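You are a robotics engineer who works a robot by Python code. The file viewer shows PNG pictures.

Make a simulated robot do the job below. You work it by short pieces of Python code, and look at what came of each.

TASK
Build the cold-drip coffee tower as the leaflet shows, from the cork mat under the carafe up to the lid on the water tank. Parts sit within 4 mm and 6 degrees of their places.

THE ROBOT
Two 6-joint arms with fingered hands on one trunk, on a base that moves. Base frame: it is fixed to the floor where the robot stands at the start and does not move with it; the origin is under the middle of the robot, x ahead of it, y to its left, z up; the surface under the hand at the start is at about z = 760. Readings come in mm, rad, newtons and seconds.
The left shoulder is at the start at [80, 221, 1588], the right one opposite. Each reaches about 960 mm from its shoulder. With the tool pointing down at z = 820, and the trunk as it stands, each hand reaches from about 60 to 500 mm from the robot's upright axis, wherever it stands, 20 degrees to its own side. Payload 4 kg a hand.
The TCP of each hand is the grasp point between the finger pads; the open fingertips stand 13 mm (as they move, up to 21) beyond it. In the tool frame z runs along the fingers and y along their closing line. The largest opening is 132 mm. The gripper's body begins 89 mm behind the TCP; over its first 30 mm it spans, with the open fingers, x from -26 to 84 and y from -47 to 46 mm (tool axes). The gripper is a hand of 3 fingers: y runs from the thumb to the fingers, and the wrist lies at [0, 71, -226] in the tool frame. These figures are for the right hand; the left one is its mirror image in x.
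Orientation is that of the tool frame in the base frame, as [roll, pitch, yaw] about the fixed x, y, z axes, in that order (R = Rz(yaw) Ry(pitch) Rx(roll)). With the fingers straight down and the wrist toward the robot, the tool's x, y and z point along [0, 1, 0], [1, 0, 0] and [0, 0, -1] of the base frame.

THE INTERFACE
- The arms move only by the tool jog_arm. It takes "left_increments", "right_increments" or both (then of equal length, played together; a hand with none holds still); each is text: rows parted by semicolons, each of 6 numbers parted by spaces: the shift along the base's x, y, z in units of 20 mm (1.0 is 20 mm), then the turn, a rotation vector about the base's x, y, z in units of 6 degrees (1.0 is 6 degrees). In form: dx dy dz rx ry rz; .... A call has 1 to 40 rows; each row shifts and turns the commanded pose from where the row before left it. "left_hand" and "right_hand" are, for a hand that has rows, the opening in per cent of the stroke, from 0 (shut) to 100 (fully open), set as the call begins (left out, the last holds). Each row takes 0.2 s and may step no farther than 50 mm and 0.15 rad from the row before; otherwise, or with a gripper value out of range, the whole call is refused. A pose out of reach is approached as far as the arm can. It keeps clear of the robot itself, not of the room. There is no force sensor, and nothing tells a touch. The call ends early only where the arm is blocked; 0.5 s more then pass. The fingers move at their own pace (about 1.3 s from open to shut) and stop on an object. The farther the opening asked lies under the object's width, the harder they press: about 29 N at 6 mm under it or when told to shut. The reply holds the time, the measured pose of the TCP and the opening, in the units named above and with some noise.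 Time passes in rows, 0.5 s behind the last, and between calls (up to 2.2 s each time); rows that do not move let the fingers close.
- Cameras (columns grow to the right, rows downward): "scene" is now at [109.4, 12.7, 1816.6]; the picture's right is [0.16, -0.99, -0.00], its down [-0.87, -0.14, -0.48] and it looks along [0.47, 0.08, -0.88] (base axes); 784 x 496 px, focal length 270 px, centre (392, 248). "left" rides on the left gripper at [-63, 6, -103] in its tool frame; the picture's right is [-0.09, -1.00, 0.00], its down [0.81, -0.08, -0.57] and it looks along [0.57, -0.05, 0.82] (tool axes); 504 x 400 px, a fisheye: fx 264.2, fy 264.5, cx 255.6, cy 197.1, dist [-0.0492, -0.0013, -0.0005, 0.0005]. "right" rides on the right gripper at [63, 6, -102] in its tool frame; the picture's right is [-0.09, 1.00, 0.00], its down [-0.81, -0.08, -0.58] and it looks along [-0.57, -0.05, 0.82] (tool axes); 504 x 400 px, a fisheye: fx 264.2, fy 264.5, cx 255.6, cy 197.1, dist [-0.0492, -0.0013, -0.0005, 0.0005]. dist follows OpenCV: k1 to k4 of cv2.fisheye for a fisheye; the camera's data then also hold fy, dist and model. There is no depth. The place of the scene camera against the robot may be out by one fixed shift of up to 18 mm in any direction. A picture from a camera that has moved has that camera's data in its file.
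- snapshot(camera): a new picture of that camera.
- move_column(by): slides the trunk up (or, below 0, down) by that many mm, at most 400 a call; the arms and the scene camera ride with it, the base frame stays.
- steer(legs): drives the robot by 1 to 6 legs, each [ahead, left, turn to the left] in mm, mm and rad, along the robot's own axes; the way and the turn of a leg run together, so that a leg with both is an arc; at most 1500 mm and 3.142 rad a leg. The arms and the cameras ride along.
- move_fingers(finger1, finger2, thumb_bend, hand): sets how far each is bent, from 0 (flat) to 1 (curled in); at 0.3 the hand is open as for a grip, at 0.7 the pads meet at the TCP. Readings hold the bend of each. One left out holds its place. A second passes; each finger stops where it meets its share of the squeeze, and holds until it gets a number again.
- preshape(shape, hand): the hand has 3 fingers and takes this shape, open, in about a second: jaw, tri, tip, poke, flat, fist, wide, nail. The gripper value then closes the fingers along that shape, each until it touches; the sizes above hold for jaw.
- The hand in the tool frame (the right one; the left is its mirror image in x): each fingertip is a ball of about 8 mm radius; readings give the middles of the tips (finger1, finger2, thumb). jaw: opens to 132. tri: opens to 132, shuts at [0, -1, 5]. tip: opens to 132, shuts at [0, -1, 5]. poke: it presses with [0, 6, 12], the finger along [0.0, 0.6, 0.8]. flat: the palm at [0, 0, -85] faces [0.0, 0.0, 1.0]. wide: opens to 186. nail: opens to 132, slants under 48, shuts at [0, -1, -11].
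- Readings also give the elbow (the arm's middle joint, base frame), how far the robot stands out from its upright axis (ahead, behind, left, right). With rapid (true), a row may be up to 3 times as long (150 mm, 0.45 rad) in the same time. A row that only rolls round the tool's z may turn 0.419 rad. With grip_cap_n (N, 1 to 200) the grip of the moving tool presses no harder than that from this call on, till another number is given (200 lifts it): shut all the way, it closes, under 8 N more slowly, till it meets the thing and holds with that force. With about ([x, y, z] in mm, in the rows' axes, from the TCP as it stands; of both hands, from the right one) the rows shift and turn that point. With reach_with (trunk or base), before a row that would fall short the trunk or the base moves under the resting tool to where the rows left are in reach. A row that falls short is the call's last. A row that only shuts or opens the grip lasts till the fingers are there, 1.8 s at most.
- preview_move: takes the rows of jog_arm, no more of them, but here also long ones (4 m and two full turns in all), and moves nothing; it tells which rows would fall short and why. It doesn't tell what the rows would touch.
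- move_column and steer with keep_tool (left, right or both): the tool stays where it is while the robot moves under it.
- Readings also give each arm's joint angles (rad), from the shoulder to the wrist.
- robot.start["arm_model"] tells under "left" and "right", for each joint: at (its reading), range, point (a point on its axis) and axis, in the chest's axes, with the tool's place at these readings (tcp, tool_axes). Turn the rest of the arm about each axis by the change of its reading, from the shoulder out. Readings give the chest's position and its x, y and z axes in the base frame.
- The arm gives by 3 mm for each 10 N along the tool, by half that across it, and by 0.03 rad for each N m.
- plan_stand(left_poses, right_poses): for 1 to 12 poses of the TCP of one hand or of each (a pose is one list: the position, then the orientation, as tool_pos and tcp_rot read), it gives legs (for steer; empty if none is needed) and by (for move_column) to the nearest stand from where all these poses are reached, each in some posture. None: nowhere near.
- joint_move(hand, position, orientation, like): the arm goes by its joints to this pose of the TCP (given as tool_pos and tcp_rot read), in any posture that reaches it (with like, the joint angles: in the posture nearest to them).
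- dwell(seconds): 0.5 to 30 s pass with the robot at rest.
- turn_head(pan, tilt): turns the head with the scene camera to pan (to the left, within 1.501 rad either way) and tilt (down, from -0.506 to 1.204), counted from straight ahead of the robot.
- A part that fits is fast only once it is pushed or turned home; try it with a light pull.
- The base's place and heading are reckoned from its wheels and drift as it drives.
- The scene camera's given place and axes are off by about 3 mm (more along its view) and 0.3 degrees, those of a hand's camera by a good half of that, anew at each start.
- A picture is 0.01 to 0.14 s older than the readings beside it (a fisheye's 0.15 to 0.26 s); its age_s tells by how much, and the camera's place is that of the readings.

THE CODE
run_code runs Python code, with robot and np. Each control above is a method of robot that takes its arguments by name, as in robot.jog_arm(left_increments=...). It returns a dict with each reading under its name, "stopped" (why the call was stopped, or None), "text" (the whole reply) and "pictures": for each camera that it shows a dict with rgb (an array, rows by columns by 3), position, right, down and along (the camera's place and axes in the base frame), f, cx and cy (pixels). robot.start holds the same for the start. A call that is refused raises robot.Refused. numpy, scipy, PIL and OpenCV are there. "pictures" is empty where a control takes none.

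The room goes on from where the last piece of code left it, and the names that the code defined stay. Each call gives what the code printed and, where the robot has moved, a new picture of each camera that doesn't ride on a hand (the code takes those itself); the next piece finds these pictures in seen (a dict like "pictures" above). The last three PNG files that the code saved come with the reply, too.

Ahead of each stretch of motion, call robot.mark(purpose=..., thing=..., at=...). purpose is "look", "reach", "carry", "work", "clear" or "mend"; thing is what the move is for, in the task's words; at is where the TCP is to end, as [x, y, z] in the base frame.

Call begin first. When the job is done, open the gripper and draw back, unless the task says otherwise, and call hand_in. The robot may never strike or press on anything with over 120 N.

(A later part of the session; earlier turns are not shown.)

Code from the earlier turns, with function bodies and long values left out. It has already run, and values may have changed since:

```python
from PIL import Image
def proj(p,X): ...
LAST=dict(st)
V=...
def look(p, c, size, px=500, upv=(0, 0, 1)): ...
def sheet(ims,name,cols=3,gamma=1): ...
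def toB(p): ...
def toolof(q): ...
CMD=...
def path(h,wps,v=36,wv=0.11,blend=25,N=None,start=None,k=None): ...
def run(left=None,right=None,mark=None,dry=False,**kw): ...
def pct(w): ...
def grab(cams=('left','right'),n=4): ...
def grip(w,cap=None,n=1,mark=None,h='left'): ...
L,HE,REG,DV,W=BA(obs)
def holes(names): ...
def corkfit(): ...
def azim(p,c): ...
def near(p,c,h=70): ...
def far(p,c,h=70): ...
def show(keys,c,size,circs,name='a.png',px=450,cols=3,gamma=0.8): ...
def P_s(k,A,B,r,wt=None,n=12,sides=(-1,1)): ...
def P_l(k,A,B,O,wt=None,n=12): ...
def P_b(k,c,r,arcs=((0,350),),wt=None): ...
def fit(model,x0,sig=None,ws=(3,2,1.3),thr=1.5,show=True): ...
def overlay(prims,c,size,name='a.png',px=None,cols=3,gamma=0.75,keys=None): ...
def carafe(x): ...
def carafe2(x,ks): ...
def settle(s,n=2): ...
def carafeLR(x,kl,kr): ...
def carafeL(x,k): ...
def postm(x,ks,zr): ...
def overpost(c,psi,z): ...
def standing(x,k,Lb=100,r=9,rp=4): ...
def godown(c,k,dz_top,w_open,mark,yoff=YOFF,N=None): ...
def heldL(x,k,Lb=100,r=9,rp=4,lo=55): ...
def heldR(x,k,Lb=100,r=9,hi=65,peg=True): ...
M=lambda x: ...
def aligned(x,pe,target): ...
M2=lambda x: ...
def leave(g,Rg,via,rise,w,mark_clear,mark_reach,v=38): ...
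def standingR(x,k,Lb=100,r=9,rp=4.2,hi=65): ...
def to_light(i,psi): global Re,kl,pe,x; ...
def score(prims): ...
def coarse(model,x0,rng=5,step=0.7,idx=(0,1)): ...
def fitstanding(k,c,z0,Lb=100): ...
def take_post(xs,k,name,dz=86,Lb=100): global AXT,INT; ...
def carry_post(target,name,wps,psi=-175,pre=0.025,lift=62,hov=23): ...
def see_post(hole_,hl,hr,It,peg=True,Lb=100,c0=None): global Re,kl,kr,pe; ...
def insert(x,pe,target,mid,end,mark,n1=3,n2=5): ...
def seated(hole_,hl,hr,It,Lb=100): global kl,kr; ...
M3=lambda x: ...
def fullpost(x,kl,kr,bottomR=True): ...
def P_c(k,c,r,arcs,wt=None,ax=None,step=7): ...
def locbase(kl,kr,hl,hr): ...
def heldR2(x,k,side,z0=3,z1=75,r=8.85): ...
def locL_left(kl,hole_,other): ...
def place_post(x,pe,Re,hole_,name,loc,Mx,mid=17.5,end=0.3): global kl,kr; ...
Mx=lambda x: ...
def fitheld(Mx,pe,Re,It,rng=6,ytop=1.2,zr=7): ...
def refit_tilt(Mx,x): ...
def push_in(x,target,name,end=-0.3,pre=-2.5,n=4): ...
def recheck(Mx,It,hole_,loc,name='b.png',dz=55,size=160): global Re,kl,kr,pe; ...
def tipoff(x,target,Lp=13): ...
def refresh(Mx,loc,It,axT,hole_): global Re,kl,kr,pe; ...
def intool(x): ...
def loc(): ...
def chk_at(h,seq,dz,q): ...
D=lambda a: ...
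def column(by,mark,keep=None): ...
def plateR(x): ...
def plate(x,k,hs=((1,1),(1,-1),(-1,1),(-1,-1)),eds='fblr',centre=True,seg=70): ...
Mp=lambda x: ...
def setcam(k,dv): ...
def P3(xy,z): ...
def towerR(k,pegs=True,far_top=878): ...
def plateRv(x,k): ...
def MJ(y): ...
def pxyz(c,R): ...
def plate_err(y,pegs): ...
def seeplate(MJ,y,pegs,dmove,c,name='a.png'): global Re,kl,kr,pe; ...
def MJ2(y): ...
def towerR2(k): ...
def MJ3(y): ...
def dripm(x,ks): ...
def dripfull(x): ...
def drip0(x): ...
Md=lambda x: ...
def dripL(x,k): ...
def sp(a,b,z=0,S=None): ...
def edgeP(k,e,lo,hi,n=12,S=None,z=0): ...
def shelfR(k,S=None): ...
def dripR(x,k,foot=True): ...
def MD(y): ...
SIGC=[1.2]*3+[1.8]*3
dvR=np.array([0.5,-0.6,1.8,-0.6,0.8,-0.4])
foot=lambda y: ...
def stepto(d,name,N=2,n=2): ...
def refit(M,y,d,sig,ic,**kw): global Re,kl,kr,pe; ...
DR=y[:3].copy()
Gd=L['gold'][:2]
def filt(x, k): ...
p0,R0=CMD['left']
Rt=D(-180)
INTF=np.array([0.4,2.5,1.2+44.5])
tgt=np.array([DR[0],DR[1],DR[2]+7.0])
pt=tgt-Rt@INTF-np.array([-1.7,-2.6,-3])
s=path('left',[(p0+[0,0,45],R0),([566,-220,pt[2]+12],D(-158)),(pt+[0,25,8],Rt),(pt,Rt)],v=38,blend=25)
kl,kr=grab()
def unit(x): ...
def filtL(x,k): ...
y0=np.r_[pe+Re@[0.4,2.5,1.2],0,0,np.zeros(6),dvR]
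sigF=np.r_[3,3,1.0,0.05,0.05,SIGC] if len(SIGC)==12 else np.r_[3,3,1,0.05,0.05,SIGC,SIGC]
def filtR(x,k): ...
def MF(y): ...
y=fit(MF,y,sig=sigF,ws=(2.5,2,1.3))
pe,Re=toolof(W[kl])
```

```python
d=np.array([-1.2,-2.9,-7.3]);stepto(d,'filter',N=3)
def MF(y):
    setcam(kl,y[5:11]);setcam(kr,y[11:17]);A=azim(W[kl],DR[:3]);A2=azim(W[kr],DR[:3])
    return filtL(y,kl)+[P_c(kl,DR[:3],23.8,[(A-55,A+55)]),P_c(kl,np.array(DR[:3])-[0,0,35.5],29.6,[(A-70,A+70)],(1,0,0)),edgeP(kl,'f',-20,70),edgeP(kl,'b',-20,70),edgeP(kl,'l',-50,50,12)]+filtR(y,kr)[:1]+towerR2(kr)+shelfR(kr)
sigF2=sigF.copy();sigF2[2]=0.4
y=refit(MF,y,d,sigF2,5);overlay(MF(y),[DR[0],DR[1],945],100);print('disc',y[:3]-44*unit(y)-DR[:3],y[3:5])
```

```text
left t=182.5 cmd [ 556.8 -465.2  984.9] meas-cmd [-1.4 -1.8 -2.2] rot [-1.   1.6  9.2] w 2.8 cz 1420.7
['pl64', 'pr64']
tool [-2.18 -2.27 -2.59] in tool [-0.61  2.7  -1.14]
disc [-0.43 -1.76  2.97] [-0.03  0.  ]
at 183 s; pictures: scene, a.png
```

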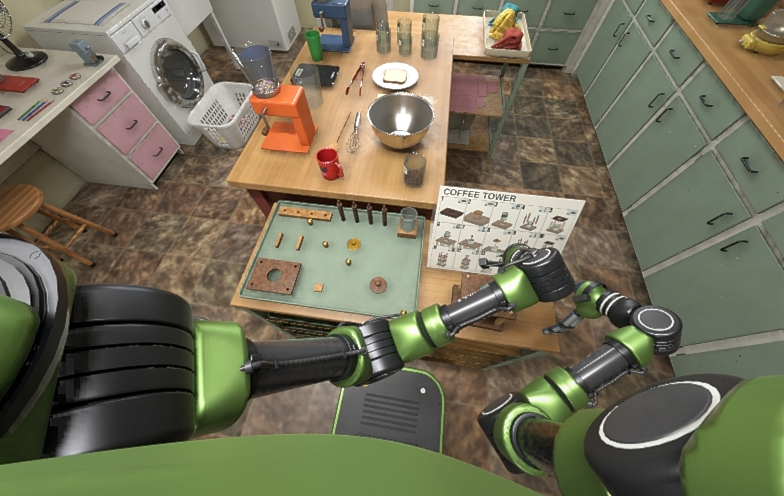

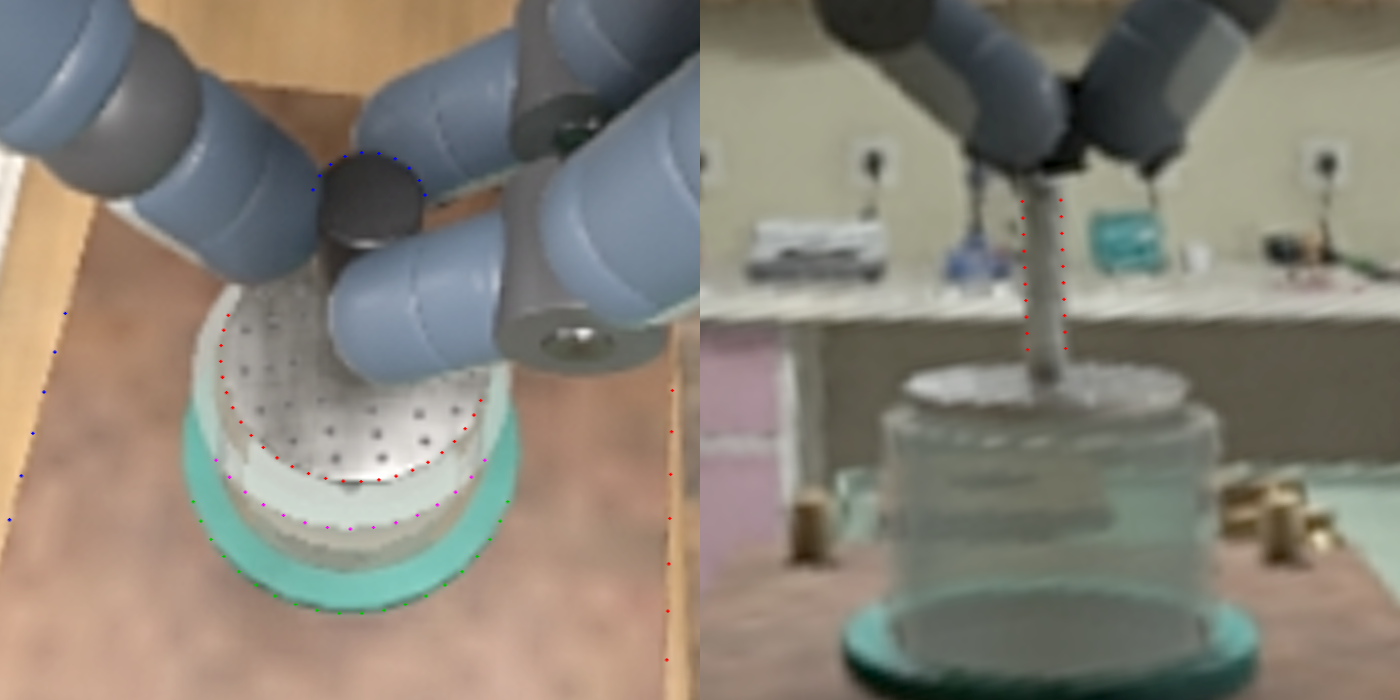

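```python
d=np.array([0.3,1.4,-1.5]);stepto(d,'filter',N=1)
y=refit(MF,y,d,sigF2,5);overlay(MF(y),[DR[0],DR[1],940],80);print('disc',y[:3]-44*unit(y)-DR[:3],y[3:5])
```

```text
left t=183.2 cmd [ 557.1 -463.8  983.4] meas-cmd [-1.2 -3.1 -2.6] rot [-1.   1.6 11.2] w 2.8 cz 1420.7
['pl65', 'pr65']
tool [-2.02 -2.64 -3.11] in tool [-1.15  2.8  -1.85]
disc [ 0.18 -0.6   1.67] [-0.04  0.01]
at 183 s; pictures: scene, a.png
```

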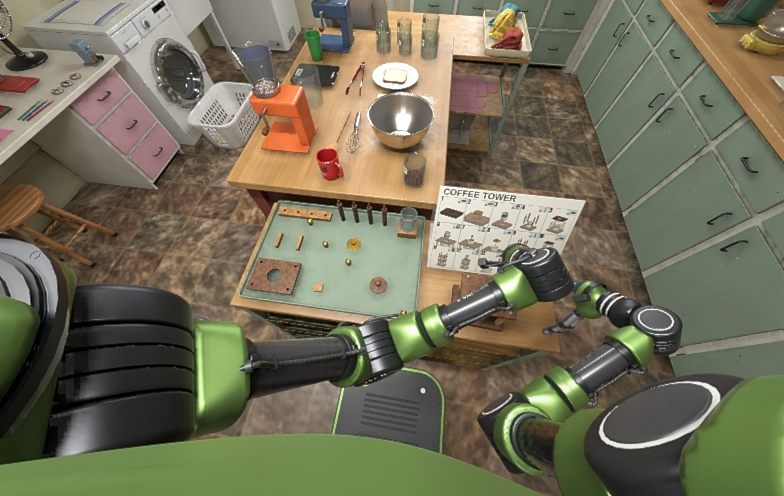

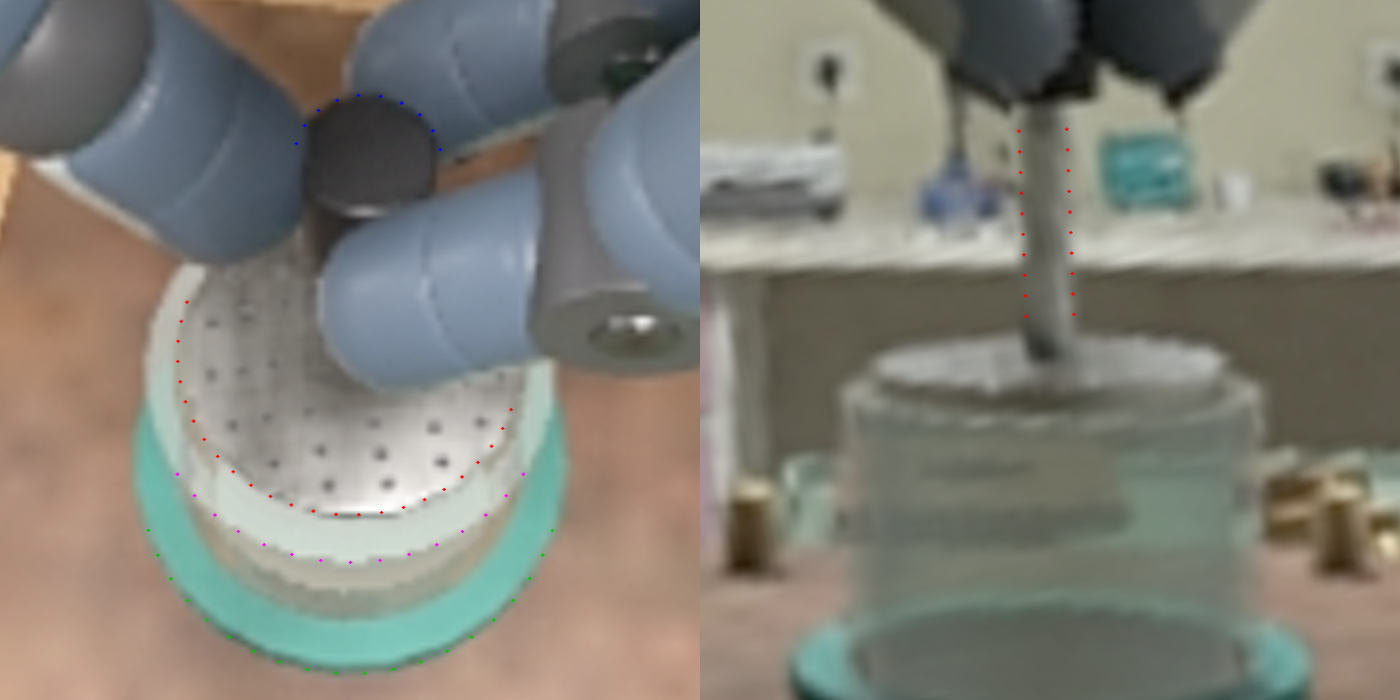

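```python
def MF2(y):
    o=MF(y);ax=unit(y);c=np.array(y[:3]);A=azim(W[kr],c)
    return o+[P_c(kr,c-43*ax,19.7,[(A+110,A+160),(A+200,A+250)],(-1,-1,-1),ax)]
sg=sigF.copy();sg[2]=3
y2=fit(MF2,y,sig=sg,ws=(3,2,1.3));pr_=MF2(y2)+[P_c(kr,DR[:3],23.8,[(0,350)]),P_c(kl,DR[:3],20.9,[(0,350)])];overlay(pr_,[DR[0],DR[1],940],70);print('disc top',y2[:3]-43*unit(y2)-DR[:3],y2[3:5])
pe,Re=toolof(W[kl]);print(intool(y2))
```

```text
[ 552.325 -465.329  982.092   -0.035    0.014   -0.809    0.295   -1.384   -0.814   -2.106   -2.131    0.27    -0.142    2.387   -3.65     1.99    -2.61 ] sd [0.14 0.23 0.19 0.   0.01 0.25 0.26 0.18 1.52 1.28 1.3  0.35 0.21 0.23 1.1  0.76 1.44] res -0.14(24) 0.07(9) 0.11(15) -0.42(20) -0.00(12) -0.07(12) 0.34(12) 0.13(17) -0.22(11) -0.18(8) 0.04(8) -0.03(28) -0.04(27) -0.05(14) 0.19(14) -0.05(14) -0.04(9) 0.08(10) 0.00(4) -0.01(4) -0.02(14)
disc top [ 0.04 -0.6   2.67] [-0.03  0.01]
(array([-1.14,  2.7 , -1.88]), array([-0.01,  0.03, -1.  ]))
at 183 s; pictures: a.png
```

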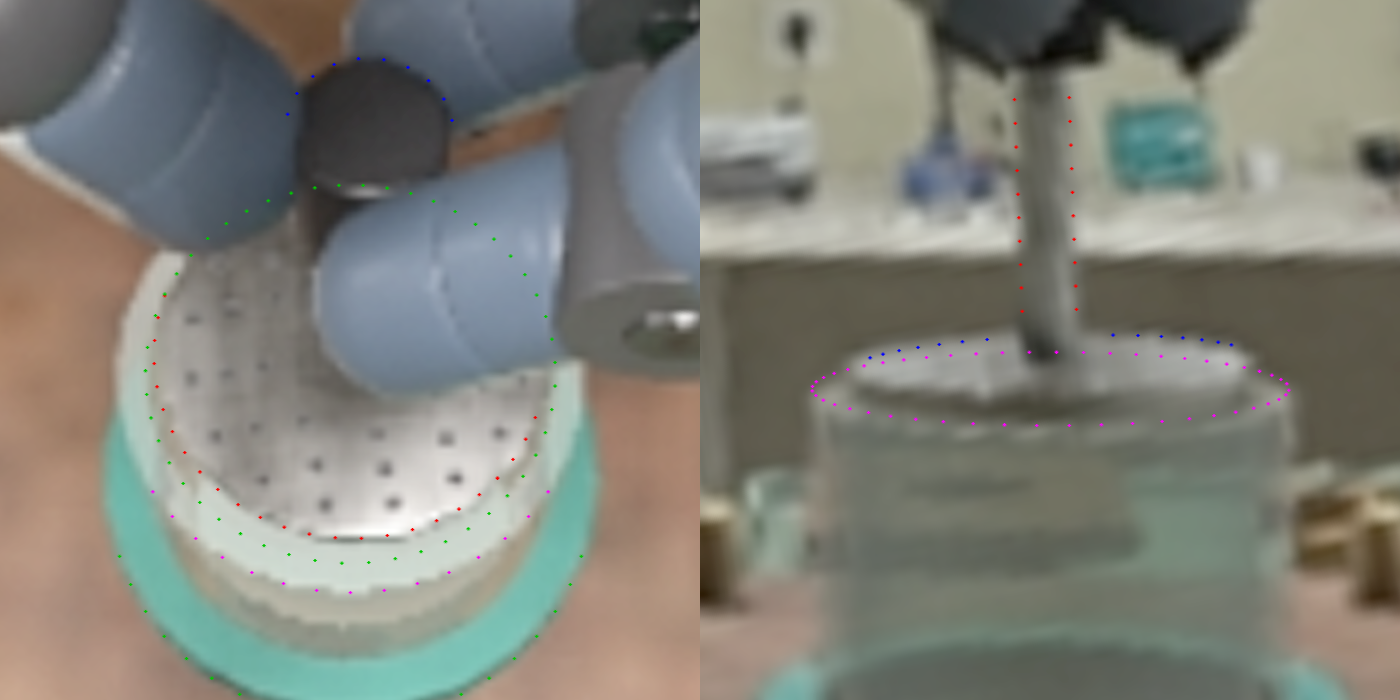

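```python
d=np.array([0.0,0.5,-7]);stepto(d,'filter',N=3,n=1)
kl,kr=grab();setcam(kr,y2[11:17]);print(LAST['left_width'])
sheet([look(W[k],[DR[0],DR[1],945],90,700)[0] for k in (kl,kr)],'a.png',2,0.8)
```

```text
left t=184.2 cmd [ 557.1 -463.3  976.4] meas-cmd [-0.8 -2.3 -2.5] rot [-1.   1.6  9.2] w 2.8 cz 1420.7
['pl66', 'pr66']
2.8
at 184 s; pictures: scene, a.png
```

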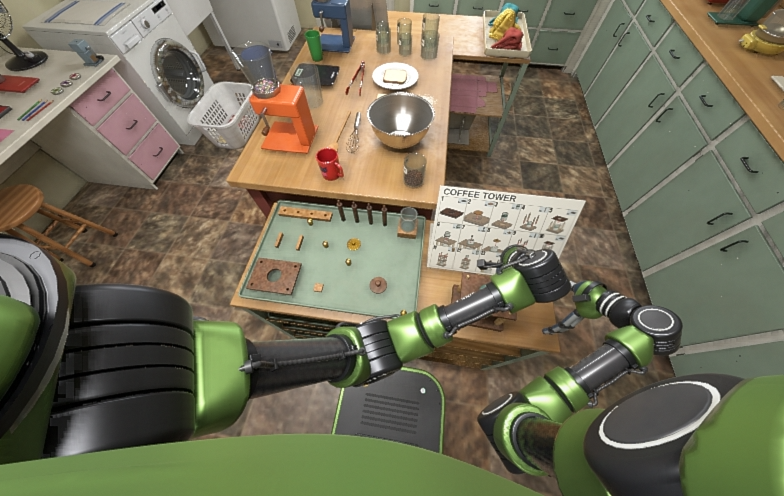

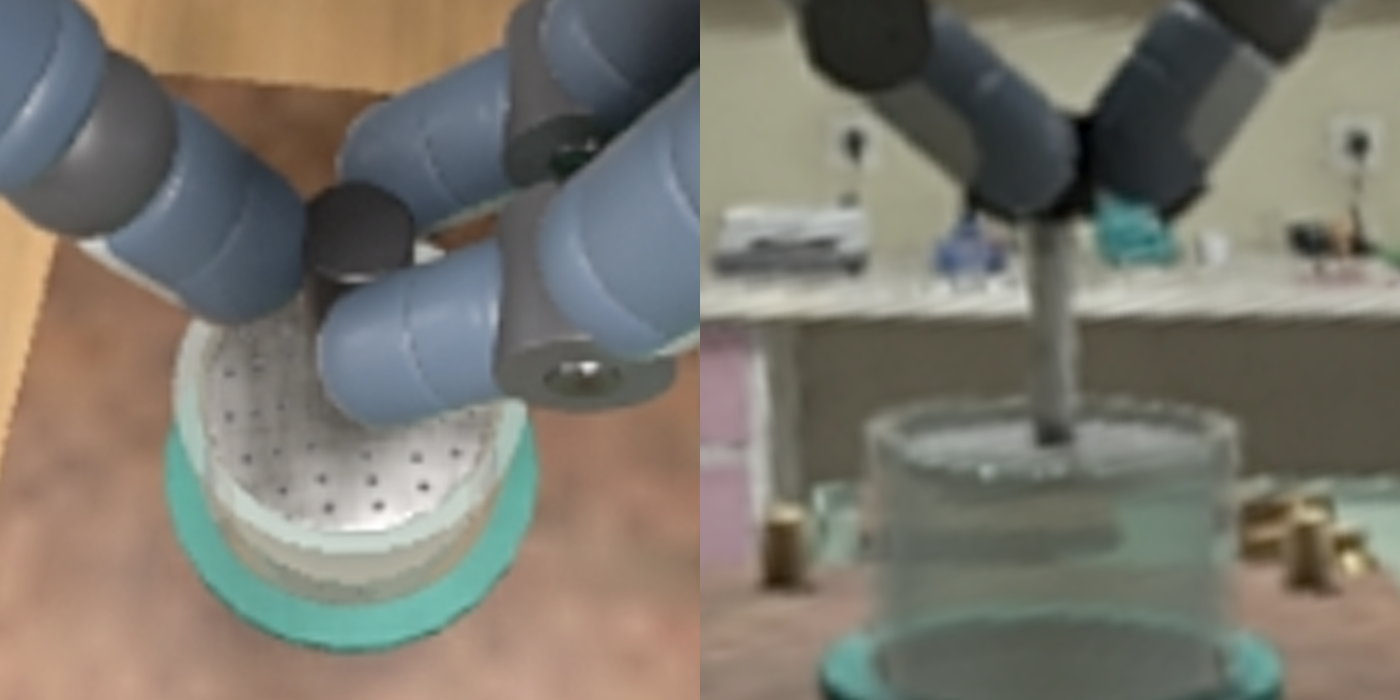

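```python
d=np.array([0.0,0.0,-25]);stepto(d,'filter',N=6,n=1)
kl,kr=grab();setcam(kr,y2[11:17]);print(LAST['left_width'])
sheet([look(W[k],[DR[0],DR[1],935],90,700)[0] for k in (kl,kr)],'a.png',2,0.8)
```

```text
left t=185.7 cmd [ 557.1 -463.3  951.4] meas-cmd [-2.2 -3.3 -2.3] rot [-1.   1.6  9.2] w 2.8 cz 1420.7
['pl67', 'pr67']
2.8
at 186 s; pictures: scene, a.png
```

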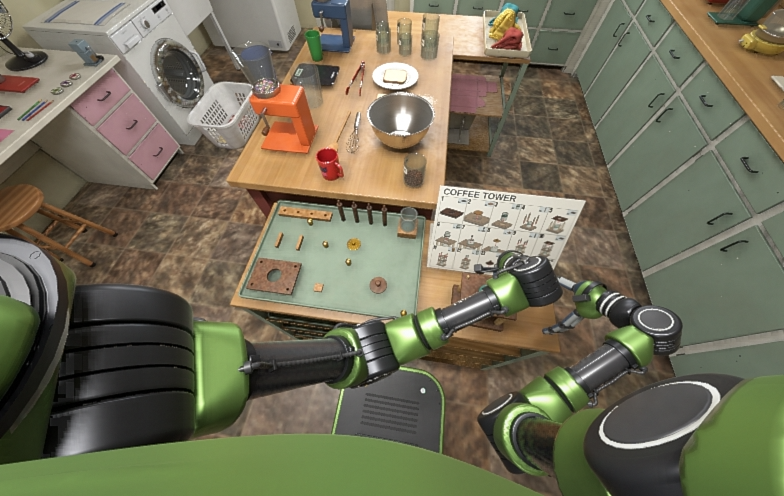

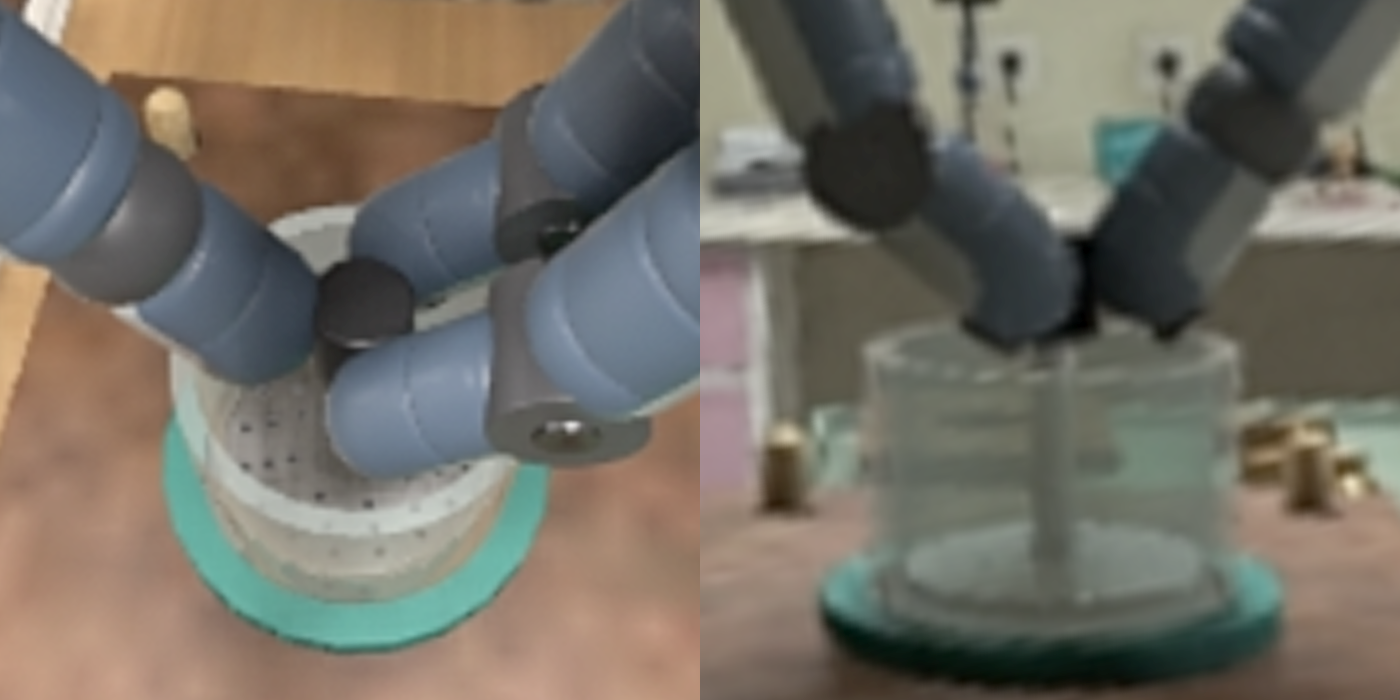

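```python
grip(9,mark=('clear','filter'),n=2)
kl,kr=grab();setcam(kr,y2[11:17]);print(LAST['left_width'])
sheet([look(W[k],[DR[0],DR[1],915],110,700)[0] for k in (kl,kr)],'a.png',2,0.8)
```

```text
left t=186.8 cmd [ 557.1 -463.3  951.4] meas-cmd [-2.3 -3.3 -2.4] rot [-1.   1.6  9.2] w 12.7 cz 1420.7
['pl68', 'pr68']
12.7
at 187 s; pictures: scene, a.png
```

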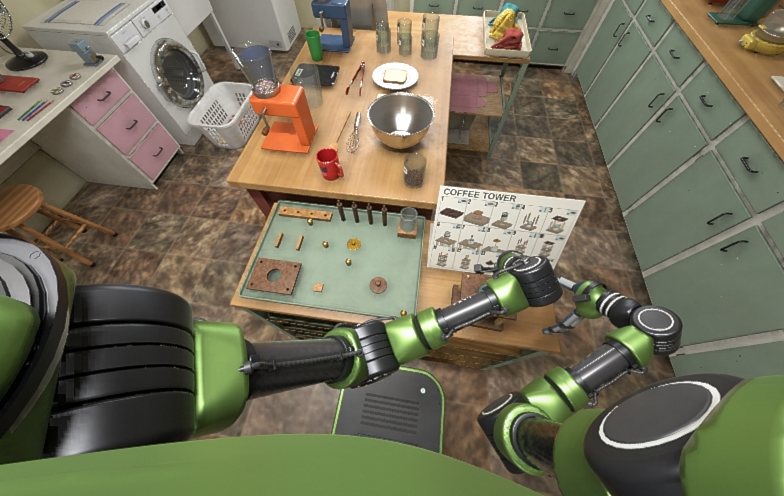

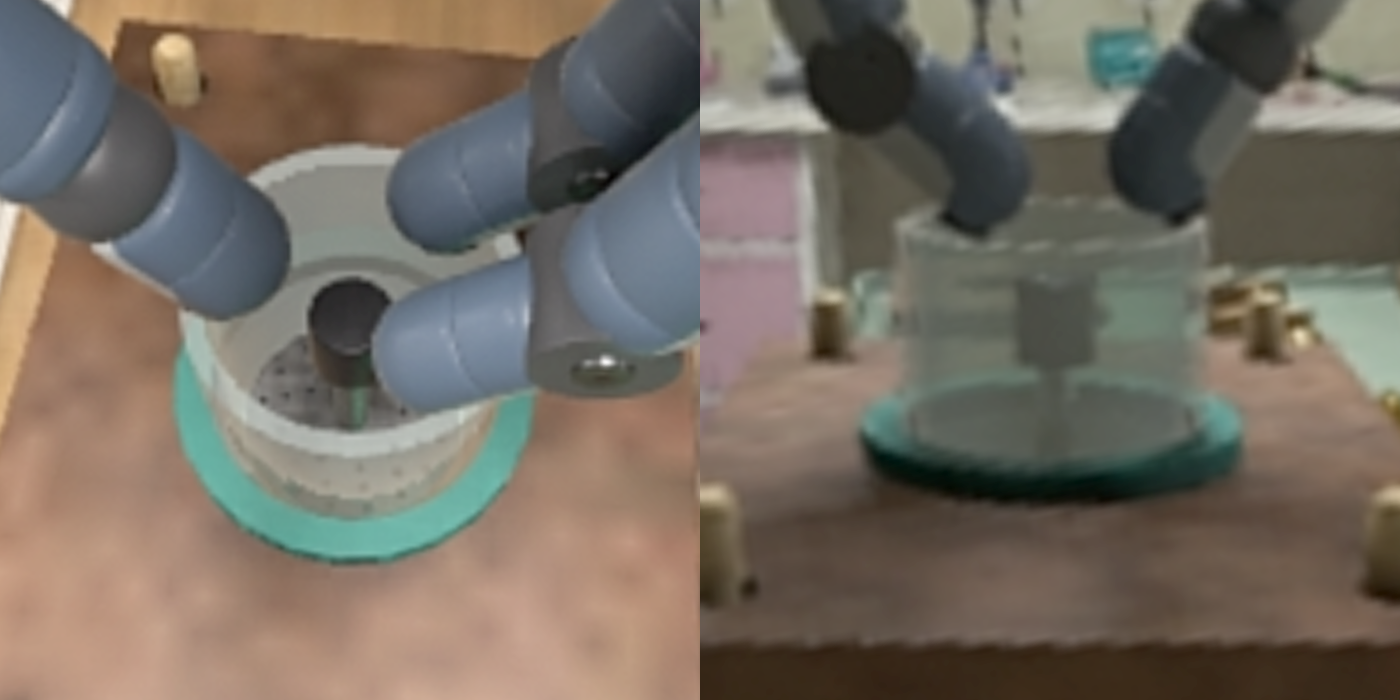

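```python
p0,R0=CMD['left'];Rg=D(-135);pg=np.array([Gd[0],Gd[1],818])-Rg[:,1]*2.5+[1.5,1.3,2]
s=path('left',[(p0+[0,0,35],R0),([620,-270,975],D(-160)),(pg+[-6,-18,45],Rg),(pg,Rg)],v=40,blend=22)
n0=3
robot.mark(purpose='clear',thing='filter',at=np.round(toB(s[n0-1][0]),1).tolist())
print([np.round(p) for p,R in s[:5]],len(s))
r=run(settle(s),mark=('reach','shower disc'),left_hand=None) if False else None
```

```text
[array([ 557., -463.,  959.]), array([ 558., -461.,  977.]), array([ 565., -438.,  985.]), array([ 577., -402.,  983.]), array([ 588., -367.,  981.])] 18
at 187 s; pictures: none, as the robot has not moved
```

```python
p0,R0=CMD['left']
run(path('left',[(p0+[0,0,24],R0)],N=2),mark=('clear','filter'))
s=path('left',[([620,-270,975],D(-160)),(pg+[-6,-18,45],Rg),(pg,Rg)],v=40,blend=22)
r=run(settle(s),mark=('reach','shower disc'),left_hand=pct(40))
kl,=grab(('left',));pe,Re=toolof(W[kl]);print(pe-CMD['left'][0])
Image.fromarray(V[kl]['rgb']).resize((1008,800),Image.LANCZOS).save('b.png')
Image.fromarray(look(W[kl],[Gd[0],Gd[1],780],90,700)[0]).save('a.png')
```

```text
left t=187.7 cmd [ 557.1 -463.3  975.4] meas-cmd [-2.1 -2.5 -3.7] rot [-1.   1.6  9.2] w 12.0 cz 1420.7
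left t=191.6 cmd [728.3  -8.9 820. ] meas-cmd [-2.  -1.  -2.7] rot [-1.8 -1.   2.8] w 42.2 cz 1420.6
['pl69']
[-2.39 -0.55 -2.37]
at 192 s; pictures: scene, b.png, a.png
```

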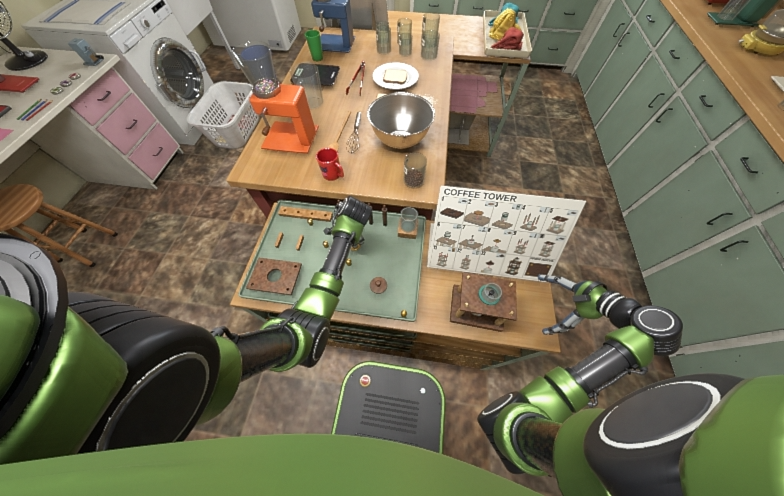

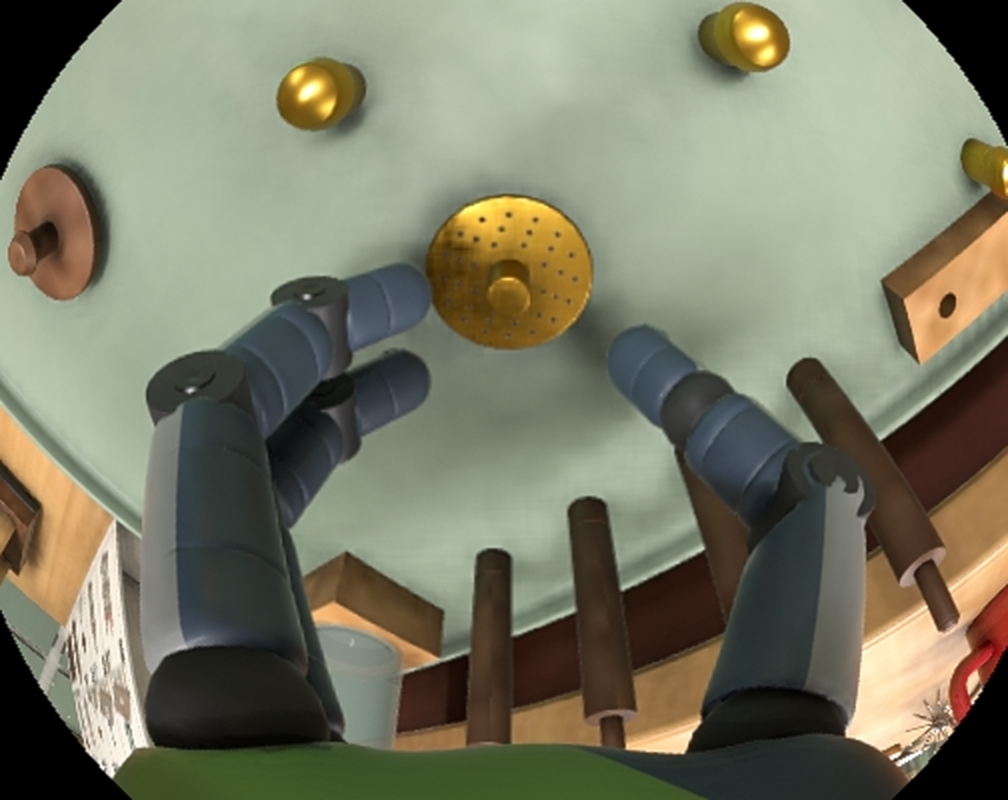

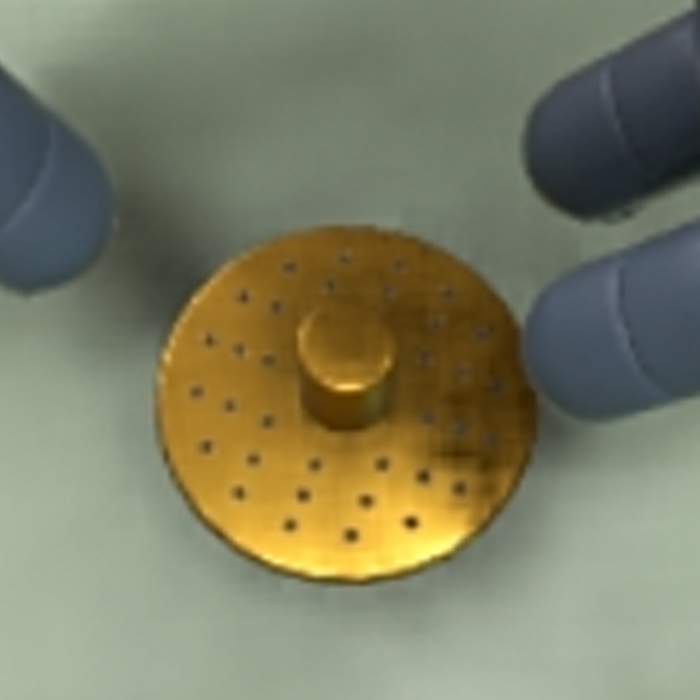

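```python
def gold(x,k,full=True):
    # x: a,b,z of disc top, tilts, knob height, r disc, r knob
    c=np.array(x[:3]);ax=unit(x);A=azim(W[k],c)
    return [P_c(k,c,x[6],[(A+110,A+250)],(0,0,1),ax),P_c(k,c-2*ax,x[6],[(A-70,A+60)],(0,0,1),ax),P_c(k,c,x[7],[(A-60,A+60)],(1,1,0),ax,step=15),P_c(k,c+x[5]*ax,x[7],[(A-50,A+50)],(-1,-1,0),ax,step=15),P_s(k,c+2*ax,c+(x[5]-1)*ax,x[7],None,5)]
xg=fit(lambda x:gold(x,kl),[Gd[0],Gd[1],773,0,0,14,25.7,6],sig=[5,5,3,1e-4,1e-4,3,1,1],ws=(4,2,1.3))
overlay(gold(xg,kl),[Gd[0],Gd[1],778],70)
ks=[k for k in V if k.startswith('pl')]
ims=[];good=[]
for k in ks:
    if k not in W: continue
    uv=proj(W[k],np.array([[Gd[0],Gd[1],775.]]))[0];d=np.array([Gd[0],Gd[1],775.])-W[k]['position']
    if 20<uv[0]<484 and 20<uv[1]<380 and np.linalg.norm(d)<330: good.append((k,round(np.linalg.norm(d)),round(np.degrees(np.arcsin(-d[2]/np.linalg.norm(d))))))
print(good)
sel=[g[0] for g in sorted(good,key=lambda g:g[2])][:9]
show(sel,[Gd[0],Gd[1],778],80,[],'b.png',px=400)
```

```text
[723.218  -9.809 772.247   0.      0.     14.902  25.525   5.813] sd [0.83 0.72 2.69 0.   0.   0.43 0.47 0.13] res -0.07(19) -0.00(18) -0.11(8) -0.00(6) 0.39(7)
[('pl0', 320, 68), ('pl4', 298, 29), ('pl5', 287, 23), ('pl11', 179, 61), ('pl13', 223, 67), ('pl14', 219, 68), ('pl15', 181, 62), ('pl16', 180, 62), ('pl20', 321, 54), ('pl21', 273, 47), ('pl27', 311, 39), ('pl59', 263, 39), ('pl60', 263, 39), ('pl61', 248, 35), ('pl62', 245, 35), ('pl69', 159, 66)]
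at 192 s; pictures: a.png, b.png
```

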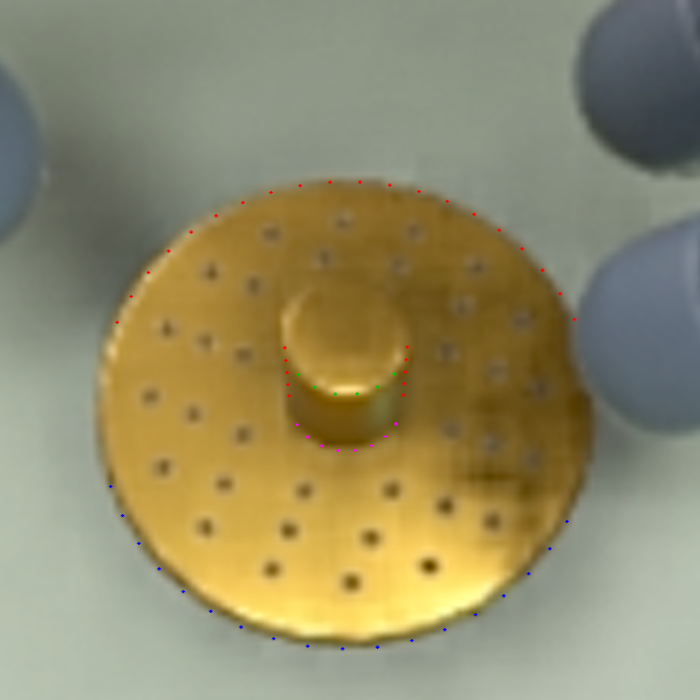

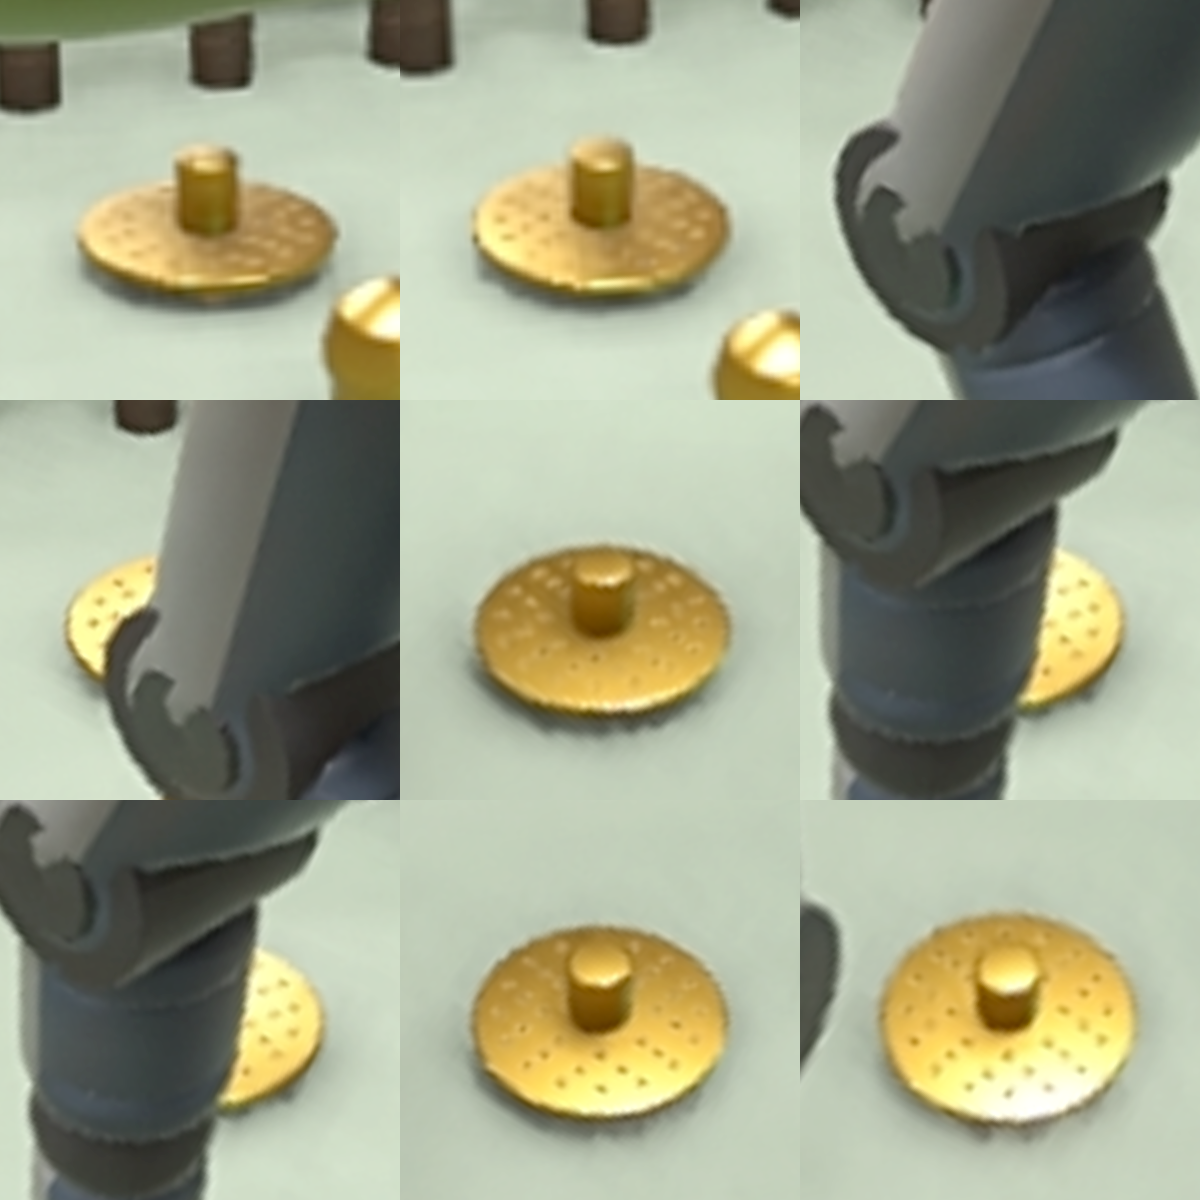

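```python
kk=['pl5','pl4','pl27','pl21','pl13',kl]
Wsave={k:W[k] for k in kk}
def gold2(x,k):
    c=np.array(x[:3]);ax=unit(x);A=azim(W[k],c)
    return [P_c(k,c,x[6],[(A+100,A+150),(A+210,A+260)],(0,0,1),ax),P_c(k,c-x[8]*ax,x[6],[(A-70,A+60)],(0,0,1),ax),P_c(k,c,x[7],[(A-60,A+60)],(1,1,0),ax,step=15),P_c(k,c+x[5]*ax,x[7],[(A-50,A+50)],(-1,-1,0),ax,step=15),P_s(k,c+2*ax,c+(x[5]-1)*ax,x[7],None,5)]
def MG(y):
    o=[]
    for i,k in enumerate(kk):
        x=np.array(y[:9]);x[:3]+=y[9+3*i:12+3*i];o+=gold2(x,k)
    return o
y0=np.r_[724,-11,773,0,0,14.5,25.7,5.9,2,np.zeros(3*len(kk))]
yg=fit(MG,y0,sig=np.r_[5,5,3,1e-4,1e-4,3,1,1,1,np.full(3*len(kk),0.9)],ws=(3,2,1.3),show=False);print(yg[:9],yg[9:].reshape(-1,3))
overlay(MG(yg),[Gd[0],Gd[1],778],70,px=400)
```

```text
[724.82 -11.53 773.29   0.     0.    14.32  25.35   6.1    6.77] [[-0.39 -1.66 -0.86]
 [ 0.94 -0.83  0.6 ]
 [ 0.41  0.98  0.13]
 [ 0.47 -0.75  0.9 ]
 [-0.5   1.    0.25]
 [-0.85  0.88 -2.82]]
at 192 s; pictures: a.png
```

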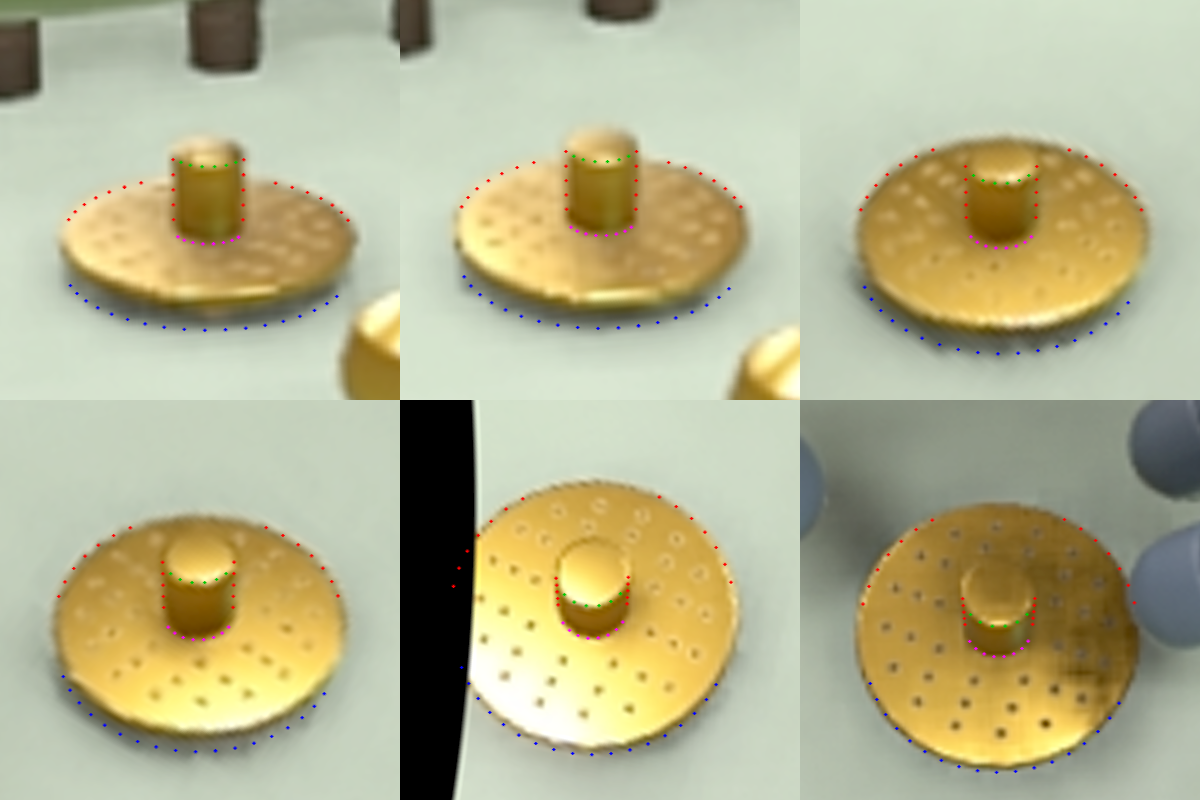

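```python
GW=(-1,0,1)
def gold2(x,k):
    c=np.array(x[:3]);ax=unit(x);A=azim(W[k],c)
    return [P_c(k,c,x[6],[(A+100,A+150),(A+210,A+260)],GW,ax),P_c(k,c-x[8]*ax,x[6],[(A-70,A+60)],GW,ax),P_c(k,c,x[7],[(A-60,A+60)],(1,1,0),ax,step=15),P_c(k,c+x[5]*ax,x[7],[(A-50,A+50)],(-1,-1,0),ax,step=15),P_s(k,c+2*ax,c+(x[5]-1)*ax,x[7],None,5)]
kk=['pl5','pl4','pl27','pl21','pl20',kl];y0=np.r_[724,-11,773,0,0,14.5,25.7,5.9,2,np.zeros(3*len(kk))]
yg=fit(MG,y0,sig=np.r_[5,5,3,1e-4,1e-4,3,1,1,0.5,np.full(3*len(kk),0.9)],ws=(3,2,1.3),show=False);print(yg[:9],yg[9:].reshape(-1,3))
overlay(MG(yg),[Gd[0],Gd[1],778],70,px=400)
xg=yg[:9].copy();xg[:3]+=yg[-3:];print(xg,intool(xg))
```

```text
[724.39 -11.95 773.4   -0.    -0.    14.23  25.12   6.03   2.32] [[-0.28 -1.12 -0.68]
 [ 0.85 -0.32  0.64]
 [ 0.09 -1.08 -1.84]
 [ 0.79  0.07  0.89]
 [-0.45  1.56  2.2 ]
 [-0.85  2.02 -0.81]]
[723.54  -9.93 772.59  -0.    -0.    14.23  25.12   6.03   2.32] (array([-1.34,  1.98, 45.04]), array([ 0.,  0., -1.]))
at 192 s; pictures: a.png
```

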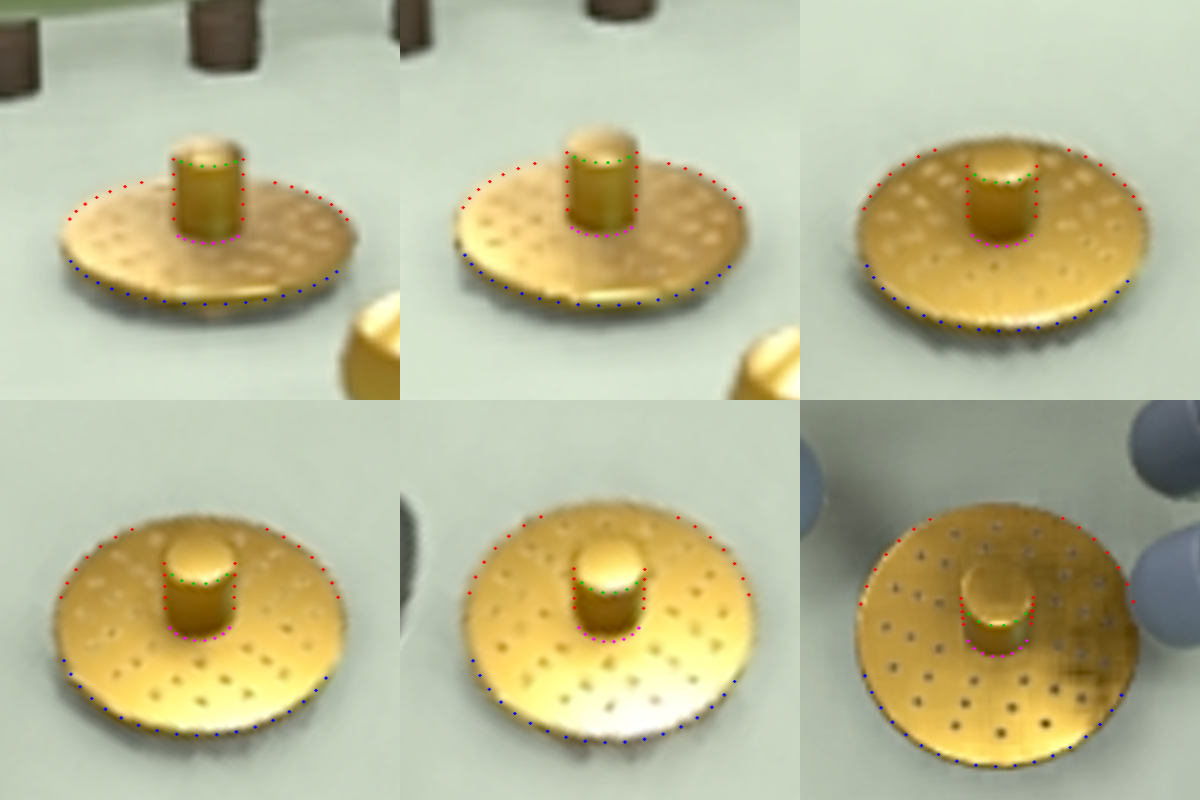

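```python
p0,R0=CMD['left'];want=np.array([0.2,2.6,16.3]);d=xg[:3]-(pe+Re@want);print(d)
r=run(settle(path('left',[(p0+d*[1,1,0.5],R0),(p0+d,R0)],N=5,blend=5),1),mark=('reach','shower disc'),left_hand=pct(20))
kl,=grab(('left',));pe,Re=toolof(W[kl])
def gold3(x,k):
    c=np.array(x[:3]);ax=unit(x);A=azim(W[k],c)
    return [P_c(k,c,25.12,[(A+165,A+225)],GW,ax),P_c(k,c-2.3*ax,25.12,[(A-85,A+35)],GW,ax),P_c(k,c+14.2*ax,6.03,[(A-60,A+30)],(-1,-1,0),ax,step=15)]
xg2=fit(lambda x:gold3(x,kl),xg[:5],sig=[3,3,1.5,1e-4,1e-4],ws=(3,2,1.3));print(intool(xg2))
overlay(gold3(xg2,kl),[Gd[0],Gd[1],780],90)
```

```text
[ -0.66   1.5  -28.75]
left t=193.4 cmd [727.6  -7.4 791.3] meas-cmd [-1.  -1.5 -2.8] rot [-1.1 -1.7  6.8] w 22.1 cz 1420.6
['pl70']
[724.278 -11.786 773.204  -0.     -0.   ] sd [0.13 0.08 0.24 0.   0.  ] res 0.05(8) -0.01(16) 0.08(6)
(array([ 0.74,  3.22, 13.62]), array([ 0.,  0., -1.]))
at 193 s; pictures: scene, a.png
```

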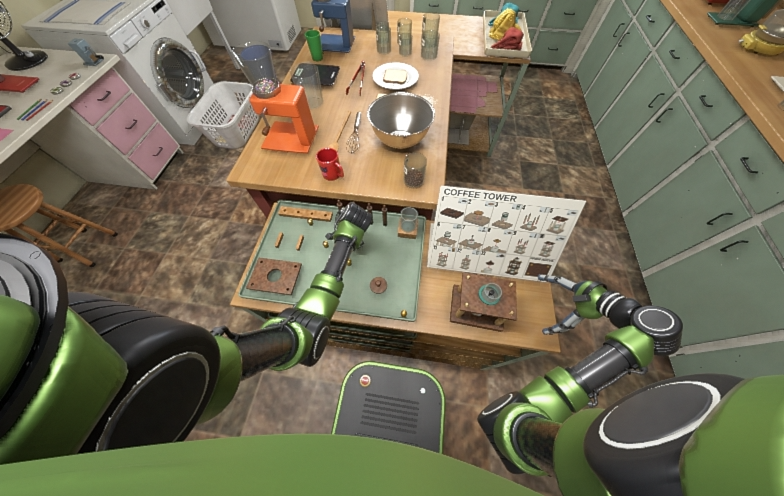

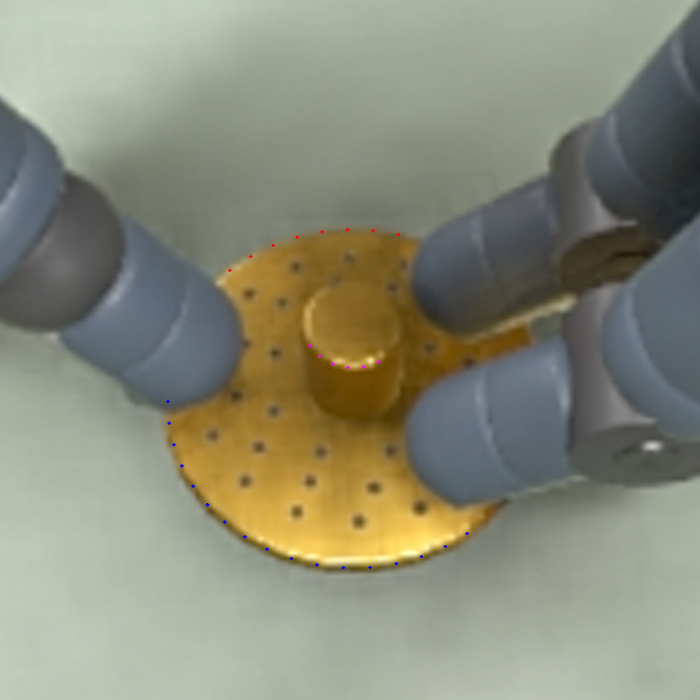

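```python
grip(0,cap=6,mark=('reach','shower disc'))
print(LAST['left_fingertips'],LAST['left_bend'])
kl,=grab(('left',));pe,Re=toolof(W[kl])
def gold4(x,k):
    c=np.array(x[:3]);ax=unit(x);A=azim(W[k],c)
    return [P_c(k,c,25.12,[(A+170,A+220)],GW,ax),P_c(k,c-2.3*ax,25.12,[(A-85,A+35)],GW,ax)]
xg3=fit(lambda x:gold4(x,kl),xg2[:5],sig=[3,3,1.5,1e-4,1e-4],ws=(3,2,1.3));print(intool(xg3))
overlay(gold4(xg3,kl),[Gd[0],Gd[1],780],90)
```

```text
left t=194.8 cmd [727.6  -7.4 791.3] meas-cmd [-1.2 -1.7 -2.9] rot [-1.1 -0.3  4.8] w 4.3 cz 1420.6
[[-12.0, 5.0, 3.6], [11.3, 13.4, 5.6], [0.5, -10.1, 4.4]] [0.71, 0.67, 0.69]
['pl71']
[724.684 -11.091 773.302  -0.     -0.   ] sd [0.17 0.08 0.31 0.   0.  ] res 0.14(6) 0.07(17)
(array([ 0.58,  2.27, 13.32]), array([ 0.,  0., -1.]))
at 195 s; pictures: scene, a.png
```

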